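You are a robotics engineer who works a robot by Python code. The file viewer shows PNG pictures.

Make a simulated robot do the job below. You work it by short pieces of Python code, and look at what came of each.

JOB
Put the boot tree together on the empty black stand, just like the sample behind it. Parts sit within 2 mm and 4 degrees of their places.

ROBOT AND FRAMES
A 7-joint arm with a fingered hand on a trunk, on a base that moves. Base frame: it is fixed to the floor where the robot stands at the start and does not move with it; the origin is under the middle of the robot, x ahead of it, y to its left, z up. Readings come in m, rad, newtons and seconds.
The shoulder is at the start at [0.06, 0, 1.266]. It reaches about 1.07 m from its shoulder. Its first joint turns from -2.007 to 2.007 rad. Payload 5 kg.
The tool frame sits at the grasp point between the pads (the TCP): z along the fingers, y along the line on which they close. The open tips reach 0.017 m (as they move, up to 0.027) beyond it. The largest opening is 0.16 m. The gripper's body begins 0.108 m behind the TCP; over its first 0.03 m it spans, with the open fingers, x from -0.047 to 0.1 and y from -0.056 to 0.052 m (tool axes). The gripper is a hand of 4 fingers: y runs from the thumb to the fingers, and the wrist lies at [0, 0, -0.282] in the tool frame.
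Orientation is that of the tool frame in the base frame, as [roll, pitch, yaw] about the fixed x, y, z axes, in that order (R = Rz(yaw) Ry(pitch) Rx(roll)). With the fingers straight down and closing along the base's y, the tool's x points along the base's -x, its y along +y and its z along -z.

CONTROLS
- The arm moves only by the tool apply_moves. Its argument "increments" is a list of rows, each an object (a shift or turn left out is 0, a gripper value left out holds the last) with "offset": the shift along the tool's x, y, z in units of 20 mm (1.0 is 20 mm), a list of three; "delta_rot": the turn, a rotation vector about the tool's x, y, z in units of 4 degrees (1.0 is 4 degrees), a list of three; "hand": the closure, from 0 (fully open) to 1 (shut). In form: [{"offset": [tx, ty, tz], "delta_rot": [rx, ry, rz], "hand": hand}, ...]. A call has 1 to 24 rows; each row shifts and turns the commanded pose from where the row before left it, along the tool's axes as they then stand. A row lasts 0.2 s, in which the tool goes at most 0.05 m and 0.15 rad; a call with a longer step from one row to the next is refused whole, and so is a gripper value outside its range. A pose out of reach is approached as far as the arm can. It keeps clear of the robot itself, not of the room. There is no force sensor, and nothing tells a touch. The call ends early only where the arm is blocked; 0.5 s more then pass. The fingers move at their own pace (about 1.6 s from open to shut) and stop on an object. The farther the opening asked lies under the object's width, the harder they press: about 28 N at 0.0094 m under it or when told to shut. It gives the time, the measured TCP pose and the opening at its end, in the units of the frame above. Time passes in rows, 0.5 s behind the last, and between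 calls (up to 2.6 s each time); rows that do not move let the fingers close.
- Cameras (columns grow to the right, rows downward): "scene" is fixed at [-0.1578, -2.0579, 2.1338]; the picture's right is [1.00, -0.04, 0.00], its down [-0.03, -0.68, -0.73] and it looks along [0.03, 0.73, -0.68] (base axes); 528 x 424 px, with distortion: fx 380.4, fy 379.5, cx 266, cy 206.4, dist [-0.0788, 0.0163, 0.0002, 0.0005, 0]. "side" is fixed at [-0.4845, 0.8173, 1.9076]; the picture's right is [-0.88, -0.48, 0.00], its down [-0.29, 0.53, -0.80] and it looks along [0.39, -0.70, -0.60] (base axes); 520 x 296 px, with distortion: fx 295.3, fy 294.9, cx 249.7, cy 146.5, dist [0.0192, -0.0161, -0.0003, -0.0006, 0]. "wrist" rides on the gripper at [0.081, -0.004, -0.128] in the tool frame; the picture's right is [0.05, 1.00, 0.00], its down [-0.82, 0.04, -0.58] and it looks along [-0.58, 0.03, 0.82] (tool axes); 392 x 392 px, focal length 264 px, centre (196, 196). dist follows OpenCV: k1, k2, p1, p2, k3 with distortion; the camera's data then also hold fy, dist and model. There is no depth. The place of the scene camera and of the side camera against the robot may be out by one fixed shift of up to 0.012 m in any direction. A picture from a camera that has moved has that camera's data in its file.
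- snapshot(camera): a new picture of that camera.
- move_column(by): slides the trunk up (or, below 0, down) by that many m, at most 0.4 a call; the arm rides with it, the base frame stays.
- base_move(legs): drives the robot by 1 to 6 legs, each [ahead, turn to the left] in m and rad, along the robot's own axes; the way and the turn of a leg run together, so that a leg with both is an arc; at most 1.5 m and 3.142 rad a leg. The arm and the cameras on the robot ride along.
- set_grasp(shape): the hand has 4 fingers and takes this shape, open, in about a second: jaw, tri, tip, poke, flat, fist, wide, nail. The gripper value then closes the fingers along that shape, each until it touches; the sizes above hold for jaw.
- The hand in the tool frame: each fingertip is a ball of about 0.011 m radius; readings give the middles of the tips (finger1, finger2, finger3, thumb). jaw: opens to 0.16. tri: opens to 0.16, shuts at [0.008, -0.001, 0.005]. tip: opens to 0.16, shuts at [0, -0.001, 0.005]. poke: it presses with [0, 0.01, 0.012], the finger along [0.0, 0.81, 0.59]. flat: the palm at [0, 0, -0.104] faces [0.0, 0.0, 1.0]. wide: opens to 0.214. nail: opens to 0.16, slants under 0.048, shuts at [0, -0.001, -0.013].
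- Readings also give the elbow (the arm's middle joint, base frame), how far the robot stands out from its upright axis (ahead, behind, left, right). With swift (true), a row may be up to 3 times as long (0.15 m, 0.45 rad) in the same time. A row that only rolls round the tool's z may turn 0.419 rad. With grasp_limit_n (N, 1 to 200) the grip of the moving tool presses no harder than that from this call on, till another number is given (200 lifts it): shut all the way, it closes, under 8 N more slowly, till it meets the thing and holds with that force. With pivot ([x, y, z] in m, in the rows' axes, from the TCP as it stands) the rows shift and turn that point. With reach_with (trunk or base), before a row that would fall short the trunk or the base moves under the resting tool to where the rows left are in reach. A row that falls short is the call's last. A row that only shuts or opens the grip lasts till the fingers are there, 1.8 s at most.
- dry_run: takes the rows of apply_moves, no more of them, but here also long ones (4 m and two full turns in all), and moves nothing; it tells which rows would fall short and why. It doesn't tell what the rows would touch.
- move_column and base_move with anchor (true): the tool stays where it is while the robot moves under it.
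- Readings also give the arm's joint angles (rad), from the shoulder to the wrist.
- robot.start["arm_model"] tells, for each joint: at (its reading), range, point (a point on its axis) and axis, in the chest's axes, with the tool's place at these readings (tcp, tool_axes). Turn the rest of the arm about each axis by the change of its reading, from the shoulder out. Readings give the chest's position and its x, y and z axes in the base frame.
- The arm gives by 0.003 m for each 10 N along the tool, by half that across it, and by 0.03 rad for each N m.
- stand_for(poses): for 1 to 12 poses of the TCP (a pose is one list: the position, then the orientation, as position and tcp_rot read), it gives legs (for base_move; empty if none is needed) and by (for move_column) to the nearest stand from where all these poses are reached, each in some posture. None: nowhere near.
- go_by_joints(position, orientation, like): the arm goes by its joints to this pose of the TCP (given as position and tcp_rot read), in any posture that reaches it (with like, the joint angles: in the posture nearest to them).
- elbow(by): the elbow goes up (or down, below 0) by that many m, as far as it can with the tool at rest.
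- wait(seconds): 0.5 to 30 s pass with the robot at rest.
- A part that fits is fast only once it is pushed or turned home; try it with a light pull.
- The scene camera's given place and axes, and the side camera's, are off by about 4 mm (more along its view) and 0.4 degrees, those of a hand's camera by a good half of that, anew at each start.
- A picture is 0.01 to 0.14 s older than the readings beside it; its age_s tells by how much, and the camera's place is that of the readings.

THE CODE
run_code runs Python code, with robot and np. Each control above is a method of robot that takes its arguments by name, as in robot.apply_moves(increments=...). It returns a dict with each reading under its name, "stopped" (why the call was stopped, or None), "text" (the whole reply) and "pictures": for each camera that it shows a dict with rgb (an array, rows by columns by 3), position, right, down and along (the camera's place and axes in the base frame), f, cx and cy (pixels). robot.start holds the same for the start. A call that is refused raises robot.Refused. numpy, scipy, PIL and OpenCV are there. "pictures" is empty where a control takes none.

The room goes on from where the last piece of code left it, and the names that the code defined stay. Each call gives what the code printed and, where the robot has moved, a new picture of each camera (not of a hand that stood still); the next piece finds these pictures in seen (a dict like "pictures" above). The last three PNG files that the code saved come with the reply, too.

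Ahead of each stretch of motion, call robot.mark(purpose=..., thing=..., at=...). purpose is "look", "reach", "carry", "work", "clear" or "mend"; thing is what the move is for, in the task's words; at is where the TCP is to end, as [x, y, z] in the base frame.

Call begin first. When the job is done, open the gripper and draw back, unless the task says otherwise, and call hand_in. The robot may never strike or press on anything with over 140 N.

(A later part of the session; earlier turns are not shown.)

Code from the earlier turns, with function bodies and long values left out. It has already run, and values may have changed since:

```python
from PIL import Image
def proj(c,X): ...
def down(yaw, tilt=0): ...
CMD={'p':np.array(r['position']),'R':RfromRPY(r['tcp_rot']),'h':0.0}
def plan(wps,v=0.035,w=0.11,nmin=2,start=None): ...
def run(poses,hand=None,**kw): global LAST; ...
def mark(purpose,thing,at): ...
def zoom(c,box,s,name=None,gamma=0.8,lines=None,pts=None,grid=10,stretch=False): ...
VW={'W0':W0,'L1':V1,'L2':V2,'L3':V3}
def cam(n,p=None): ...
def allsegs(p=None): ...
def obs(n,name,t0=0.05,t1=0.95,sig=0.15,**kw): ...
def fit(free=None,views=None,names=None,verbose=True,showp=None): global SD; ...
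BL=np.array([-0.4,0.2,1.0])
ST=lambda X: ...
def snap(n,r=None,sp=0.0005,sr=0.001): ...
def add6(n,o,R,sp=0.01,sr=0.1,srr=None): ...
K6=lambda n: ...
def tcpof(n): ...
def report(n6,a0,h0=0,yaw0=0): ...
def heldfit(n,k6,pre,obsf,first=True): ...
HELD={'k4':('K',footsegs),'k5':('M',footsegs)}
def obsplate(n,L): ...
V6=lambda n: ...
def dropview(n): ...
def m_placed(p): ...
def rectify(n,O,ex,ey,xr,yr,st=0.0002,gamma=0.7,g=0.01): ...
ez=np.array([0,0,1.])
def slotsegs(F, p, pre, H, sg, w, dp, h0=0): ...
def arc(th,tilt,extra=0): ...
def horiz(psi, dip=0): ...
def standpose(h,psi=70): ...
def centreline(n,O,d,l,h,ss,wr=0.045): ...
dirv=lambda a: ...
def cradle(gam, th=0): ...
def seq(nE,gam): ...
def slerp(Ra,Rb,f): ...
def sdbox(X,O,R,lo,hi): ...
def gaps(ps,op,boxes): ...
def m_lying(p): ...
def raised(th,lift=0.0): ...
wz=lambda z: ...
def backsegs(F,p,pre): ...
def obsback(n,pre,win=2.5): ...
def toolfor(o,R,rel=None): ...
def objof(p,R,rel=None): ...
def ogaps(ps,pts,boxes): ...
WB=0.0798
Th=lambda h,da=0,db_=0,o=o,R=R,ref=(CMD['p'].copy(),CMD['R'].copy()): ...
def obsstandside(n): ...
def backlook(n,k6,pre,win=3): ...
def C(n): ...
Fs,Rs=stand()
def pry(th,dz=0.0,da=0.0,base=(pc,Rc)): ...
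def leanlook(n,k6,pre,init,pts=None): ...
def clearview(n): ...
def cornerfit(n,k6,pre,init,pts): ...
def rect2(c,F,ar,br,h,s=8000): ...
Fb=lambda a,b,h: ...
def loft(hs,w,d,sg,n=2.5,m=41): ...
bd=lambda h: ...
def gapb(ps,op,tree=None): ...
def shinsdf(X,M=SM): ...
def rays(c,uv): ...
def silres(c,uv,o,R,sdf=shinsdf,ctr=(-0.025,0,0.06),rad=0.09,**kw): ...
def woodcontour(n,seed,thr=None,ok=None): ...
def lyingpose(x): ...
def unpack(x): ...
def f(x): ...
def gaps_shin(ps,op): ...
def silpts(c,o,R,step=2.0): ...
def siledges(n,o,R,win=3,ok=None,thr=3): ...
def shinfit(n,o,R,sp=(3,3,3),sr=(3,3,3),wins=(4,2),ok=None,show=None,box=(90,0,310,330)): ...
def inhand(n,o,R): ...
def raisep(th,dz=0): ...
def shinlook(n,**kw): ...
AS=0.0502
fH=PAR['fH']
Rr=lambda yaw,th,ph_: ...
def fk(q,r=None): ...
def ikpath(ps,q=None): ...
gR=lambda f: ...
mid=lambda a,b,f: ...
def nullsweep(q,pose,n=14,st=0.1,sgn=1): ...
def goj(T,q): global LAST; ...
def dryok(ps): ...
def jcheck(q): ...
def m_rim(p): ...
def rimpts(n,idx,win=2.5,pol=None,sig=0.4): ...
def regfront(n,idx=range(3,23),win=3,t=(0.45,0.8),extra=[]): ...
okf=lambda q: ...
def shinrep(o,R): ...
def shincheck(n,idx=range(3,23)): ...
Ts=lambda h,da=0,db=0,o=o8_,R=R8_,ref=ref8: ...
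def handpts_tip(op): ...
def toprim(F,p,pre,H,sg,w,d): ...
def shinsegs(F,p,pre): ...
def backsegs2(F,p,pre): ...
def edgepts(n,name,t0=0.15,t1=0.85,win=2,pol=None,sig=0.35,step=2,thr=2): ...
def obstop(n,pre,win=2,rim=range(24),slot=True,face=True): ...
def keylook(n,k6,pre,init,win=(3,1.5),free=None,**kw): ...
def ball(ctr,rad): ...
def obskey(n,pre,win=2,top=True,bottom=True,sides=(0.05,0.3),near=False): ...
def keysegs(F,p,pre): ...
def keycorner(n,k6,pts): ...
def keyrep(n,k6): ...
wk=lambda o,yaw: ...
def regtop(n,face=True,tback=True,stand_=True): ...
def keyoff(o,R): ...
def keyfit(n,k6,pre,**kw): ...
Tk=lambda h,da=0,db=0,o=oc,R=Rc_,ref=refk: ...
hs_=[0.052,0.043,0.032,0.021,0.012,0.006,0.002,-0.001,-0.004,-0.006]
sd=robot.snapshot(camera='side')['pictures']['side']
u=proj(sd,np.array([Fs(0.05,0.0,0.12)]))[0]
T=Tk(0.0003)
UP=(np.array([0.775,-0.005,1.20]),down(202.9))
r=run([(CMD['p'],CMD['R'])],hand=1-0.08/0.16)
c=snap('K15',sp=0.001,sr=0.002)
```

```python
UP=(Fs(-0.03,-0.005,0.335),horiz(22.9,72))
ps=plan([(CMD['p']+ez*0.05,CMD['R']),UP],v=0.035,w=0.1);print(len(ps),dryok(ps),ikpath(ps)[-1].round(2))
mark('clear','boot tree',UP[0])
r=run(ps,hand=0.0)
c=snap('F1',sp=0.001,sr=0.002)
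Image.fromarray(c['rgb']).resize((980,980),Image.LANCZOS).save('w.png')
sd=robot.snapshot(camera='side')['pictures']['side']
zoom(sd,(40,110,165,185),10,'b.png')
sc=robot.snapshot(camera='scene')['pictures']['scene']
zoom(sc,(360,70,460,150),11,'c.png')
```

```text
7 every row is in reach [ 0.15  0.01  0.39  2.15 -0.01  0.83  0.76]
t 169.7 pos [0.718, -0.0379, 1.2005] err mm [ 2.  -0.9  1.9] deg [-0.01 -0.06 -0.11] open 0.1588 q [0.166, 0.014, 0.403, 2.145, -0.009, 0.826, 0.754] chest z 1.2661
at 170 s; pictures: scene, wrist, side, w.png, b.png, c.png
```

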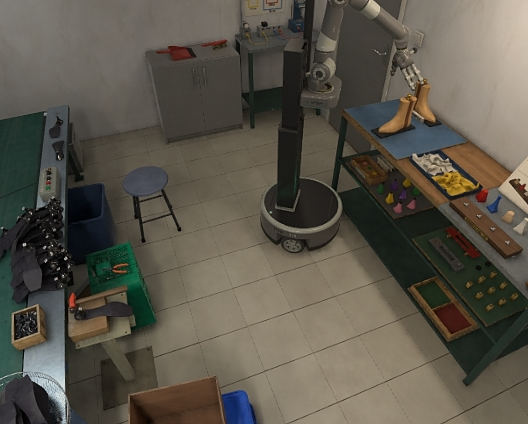

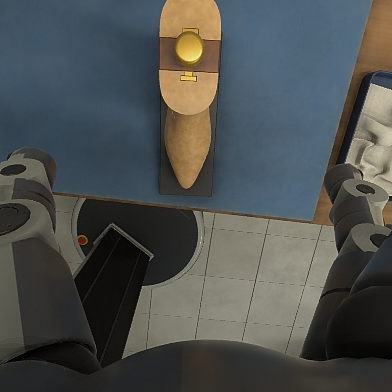

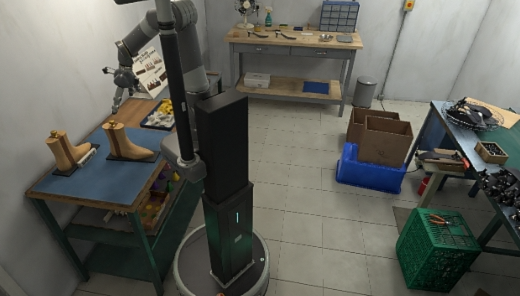

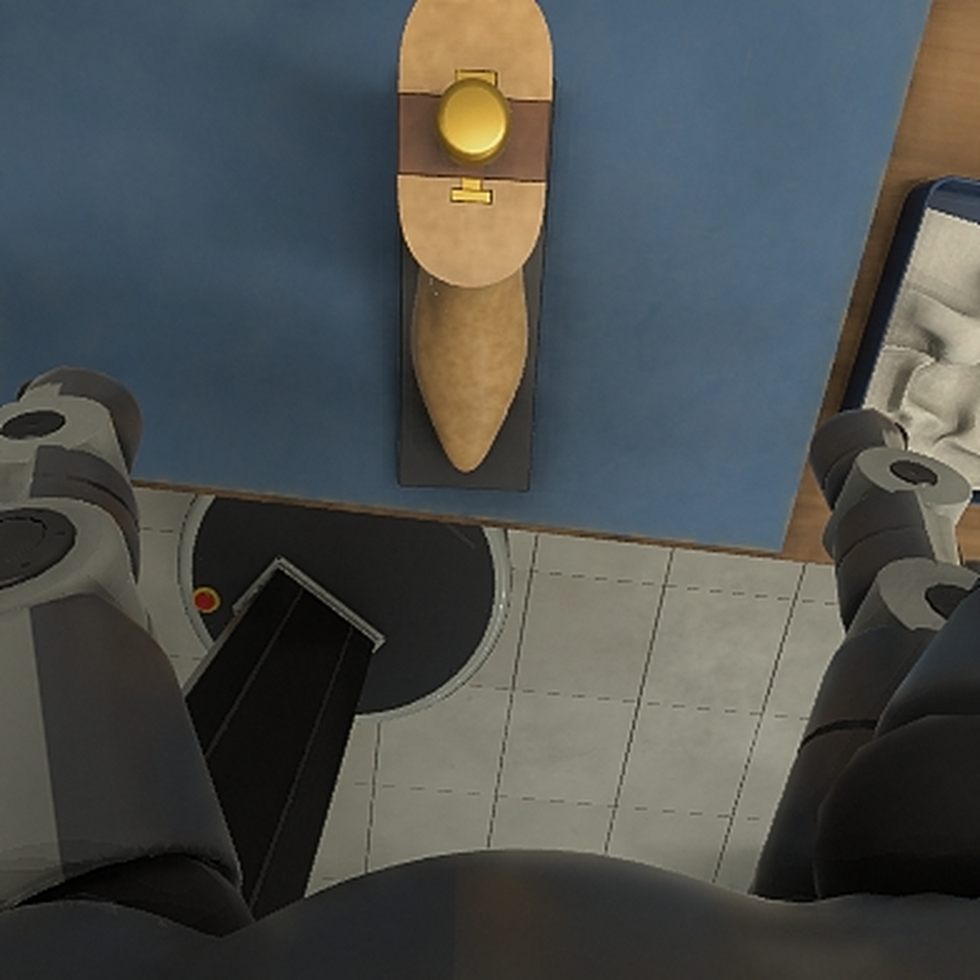

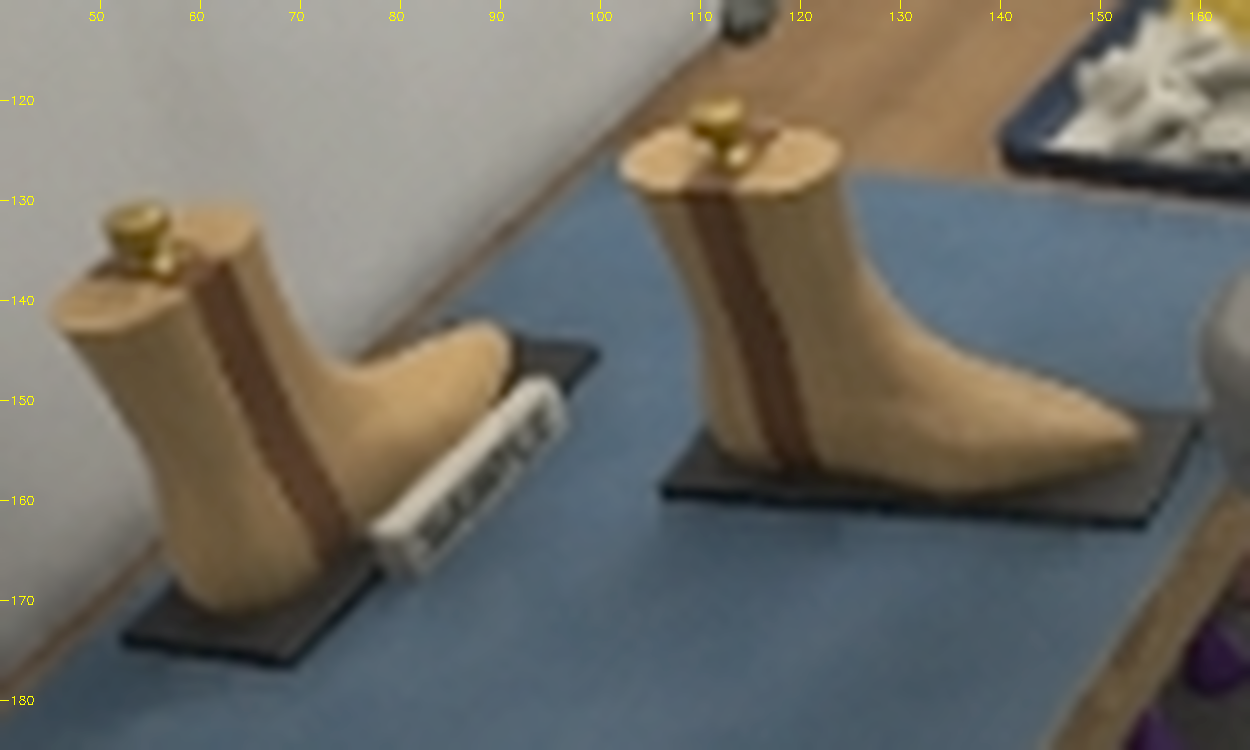

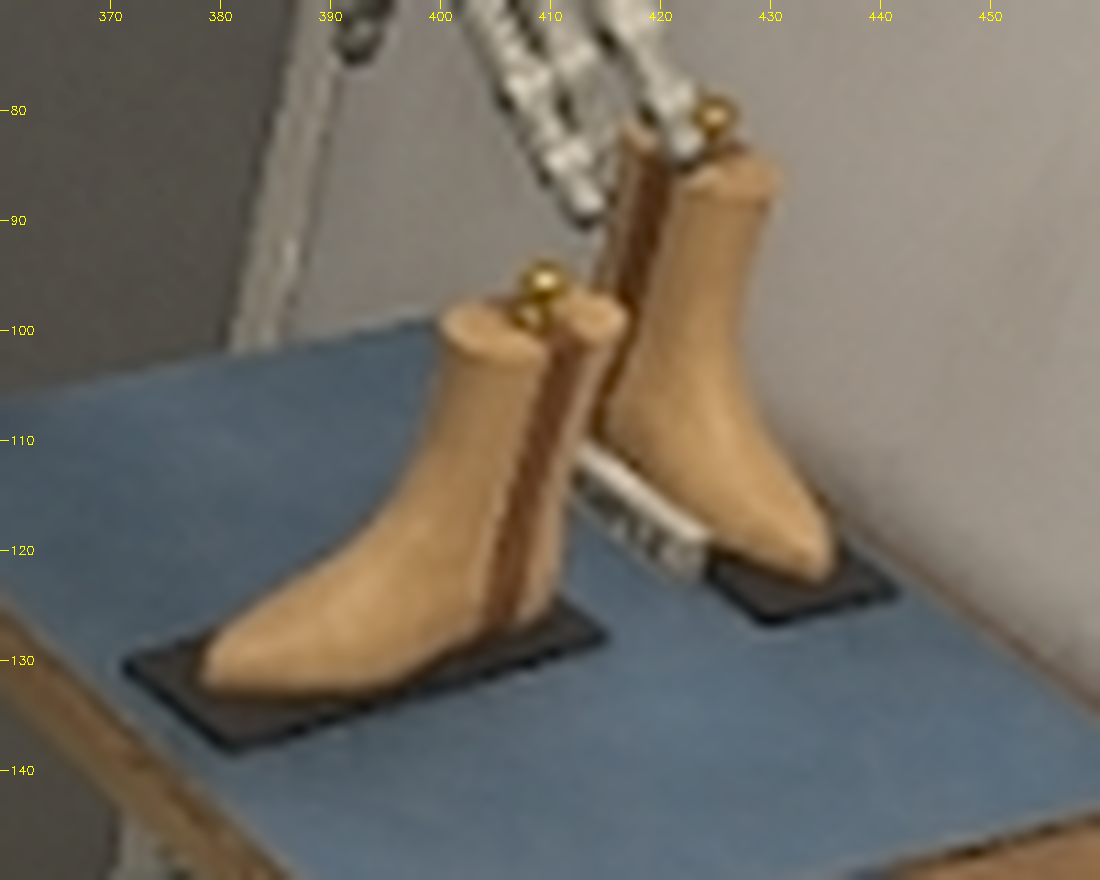

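```python
n='F1';VW[n]['mask']=None
obs(n,'tl',0.02,0.3,win=3,sig=0.4);obs(n,'tr',0.02,0.3,win=3,sig=0.4);obs(n,'tn',0.1,0.9,win=3,sig=0.4)
add6('b2',Fs(WB,0.0004,0),Rs,sp=0.002,sr=0.03,srr=0.005);HELD['b2']=('B2_',backsegs2)
add6('s2',Fs(AS,0.0004,fH),Rs,sp=0.002,sr=0.03,srr=0.005);HELD['s2']=('S2_',shinsegs)
clearview('K15');VW['K15']['mask']=None
obs('K15','tf',0.1,0.9,win=3,sig=0.5,pol=BL);obs('K15','tl',0.9,0.98,win=3,sig=0.6);obs('K15','tr',0.85,0.98,win=3,sig=0.6)
for w in (3,1.5):
    obstop(n,'B2_',w,rim=[0,1,2,3,20,21,22,23],slot=False,face=False);obstop(n,'S2_',w,slot=False,face=False)
    obstop('K15','B2_',w,slot=False,face=False);obstop('K15','S2_',w,slot=False,face=False)
    fit(free=V6(n)+V6('K15')+K6('b2')+K6('s2'),views=[n,'K15'],showp=['none'],verbose=False)
report('b2',WB);report('s2',AS,fH)
S_=allsegs();print({k:np.round(ST(np.array(S_[k]))*1000,1).tolist() for k in ['B2_cL','B2_cR','S2_cL','S2_cR']})
ims=[]
for k,p in (('scene',sc),('side',sd)):
    a=robot.start['pictures'][k]['rgb'].astype(float);b=p['rgb'].astype(float);b*=a.mean((0,1))/b.mean((0,1))
    d=np.clip(np.abs(a-b).max(2)*4,0,255).astype(np.uint8);im=np.hstack([a.astype(np.uint8),np.dstack([d]*3)]);ims.append(np.pad(im,((0,0),(0,1056-im.shape[1]),(0,0))))
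Image.fromarray(np.vstack(ims)).resize((1584,1080)).save('a.png')
zoom(cam('F1'),(145,0,235,125),9,'b.png')
```

```text
b2 off place mm (along,left,up) [-0.32  0.19  0.51] rot deg (x,y,z) [ 0.01 -0.04  0.1 ]
s2 off place mm (along,left,up) [-0.89  0.34  0.32] rot deg (x,y,z) [0.05 0.04 0.21]
{'B2_cL': [79.3, 30.5, 190.5], 'B2_cR': [79.4, -30.2, 190.5], 'S2_cL': [49.3, 30.7, 190.2], 'S2_cR': [49.5, -30.2, 190.1]}
at 170 s; pictures: a.png, b.png
```

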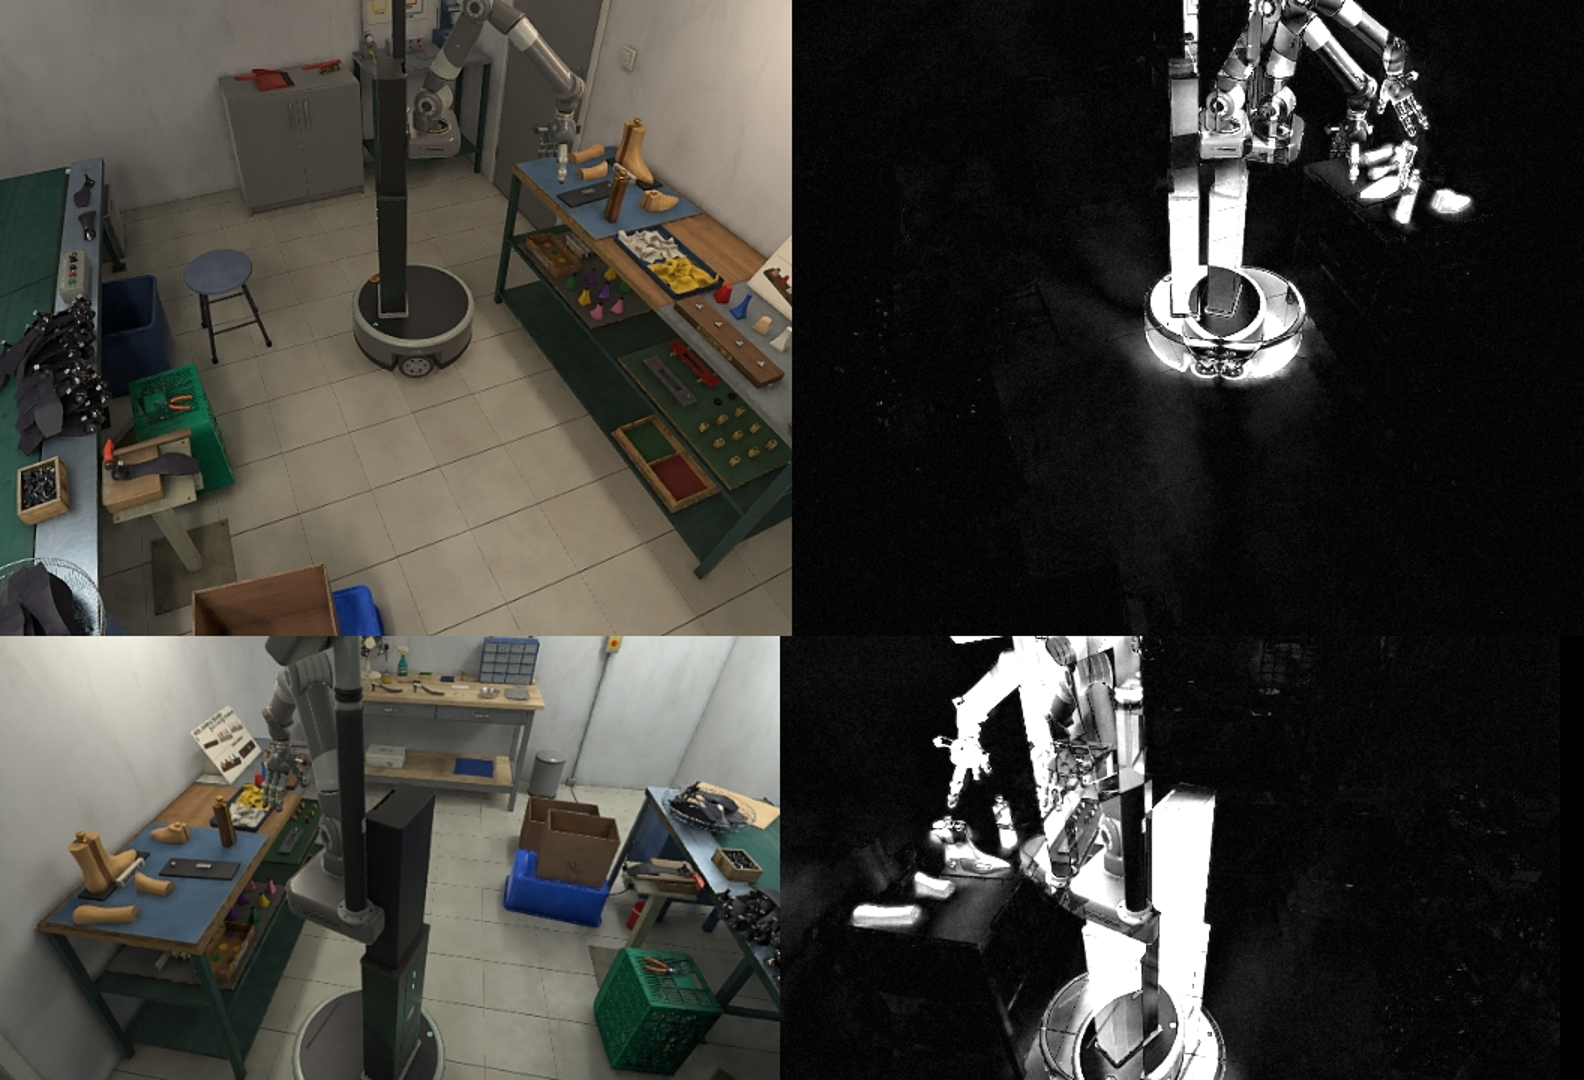

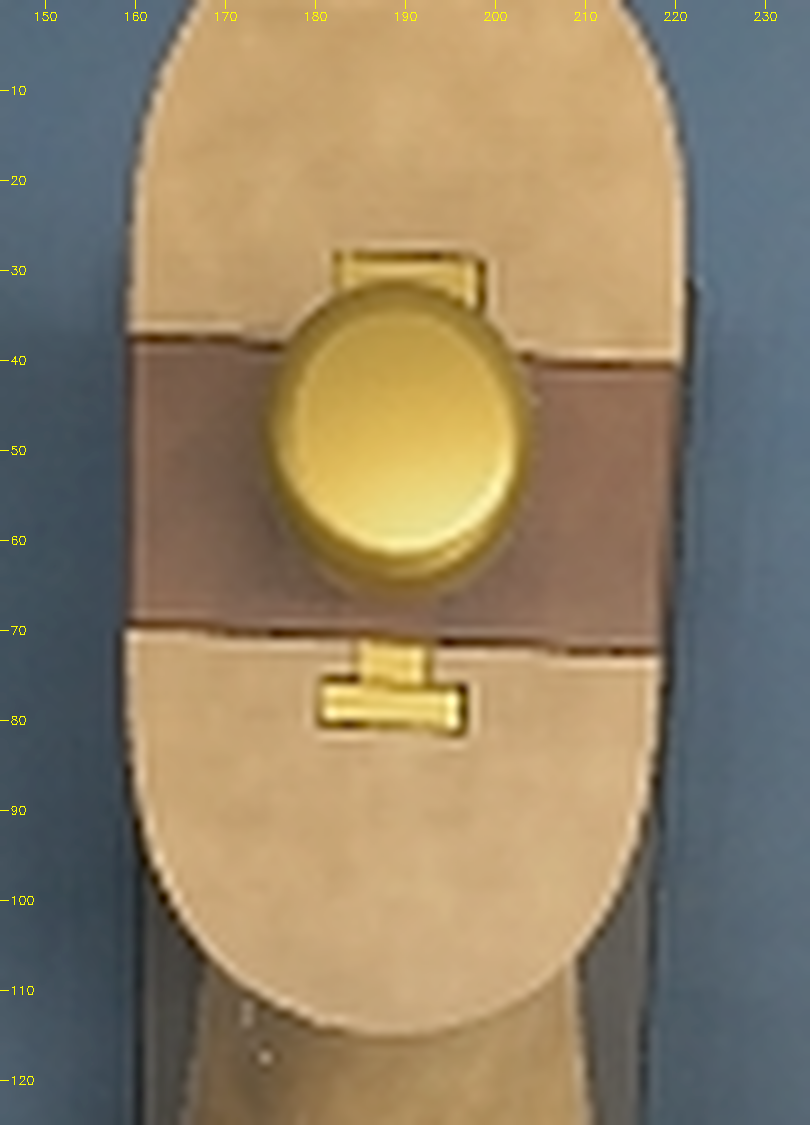

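Request:
hand_in()

```text
Handed in.
```

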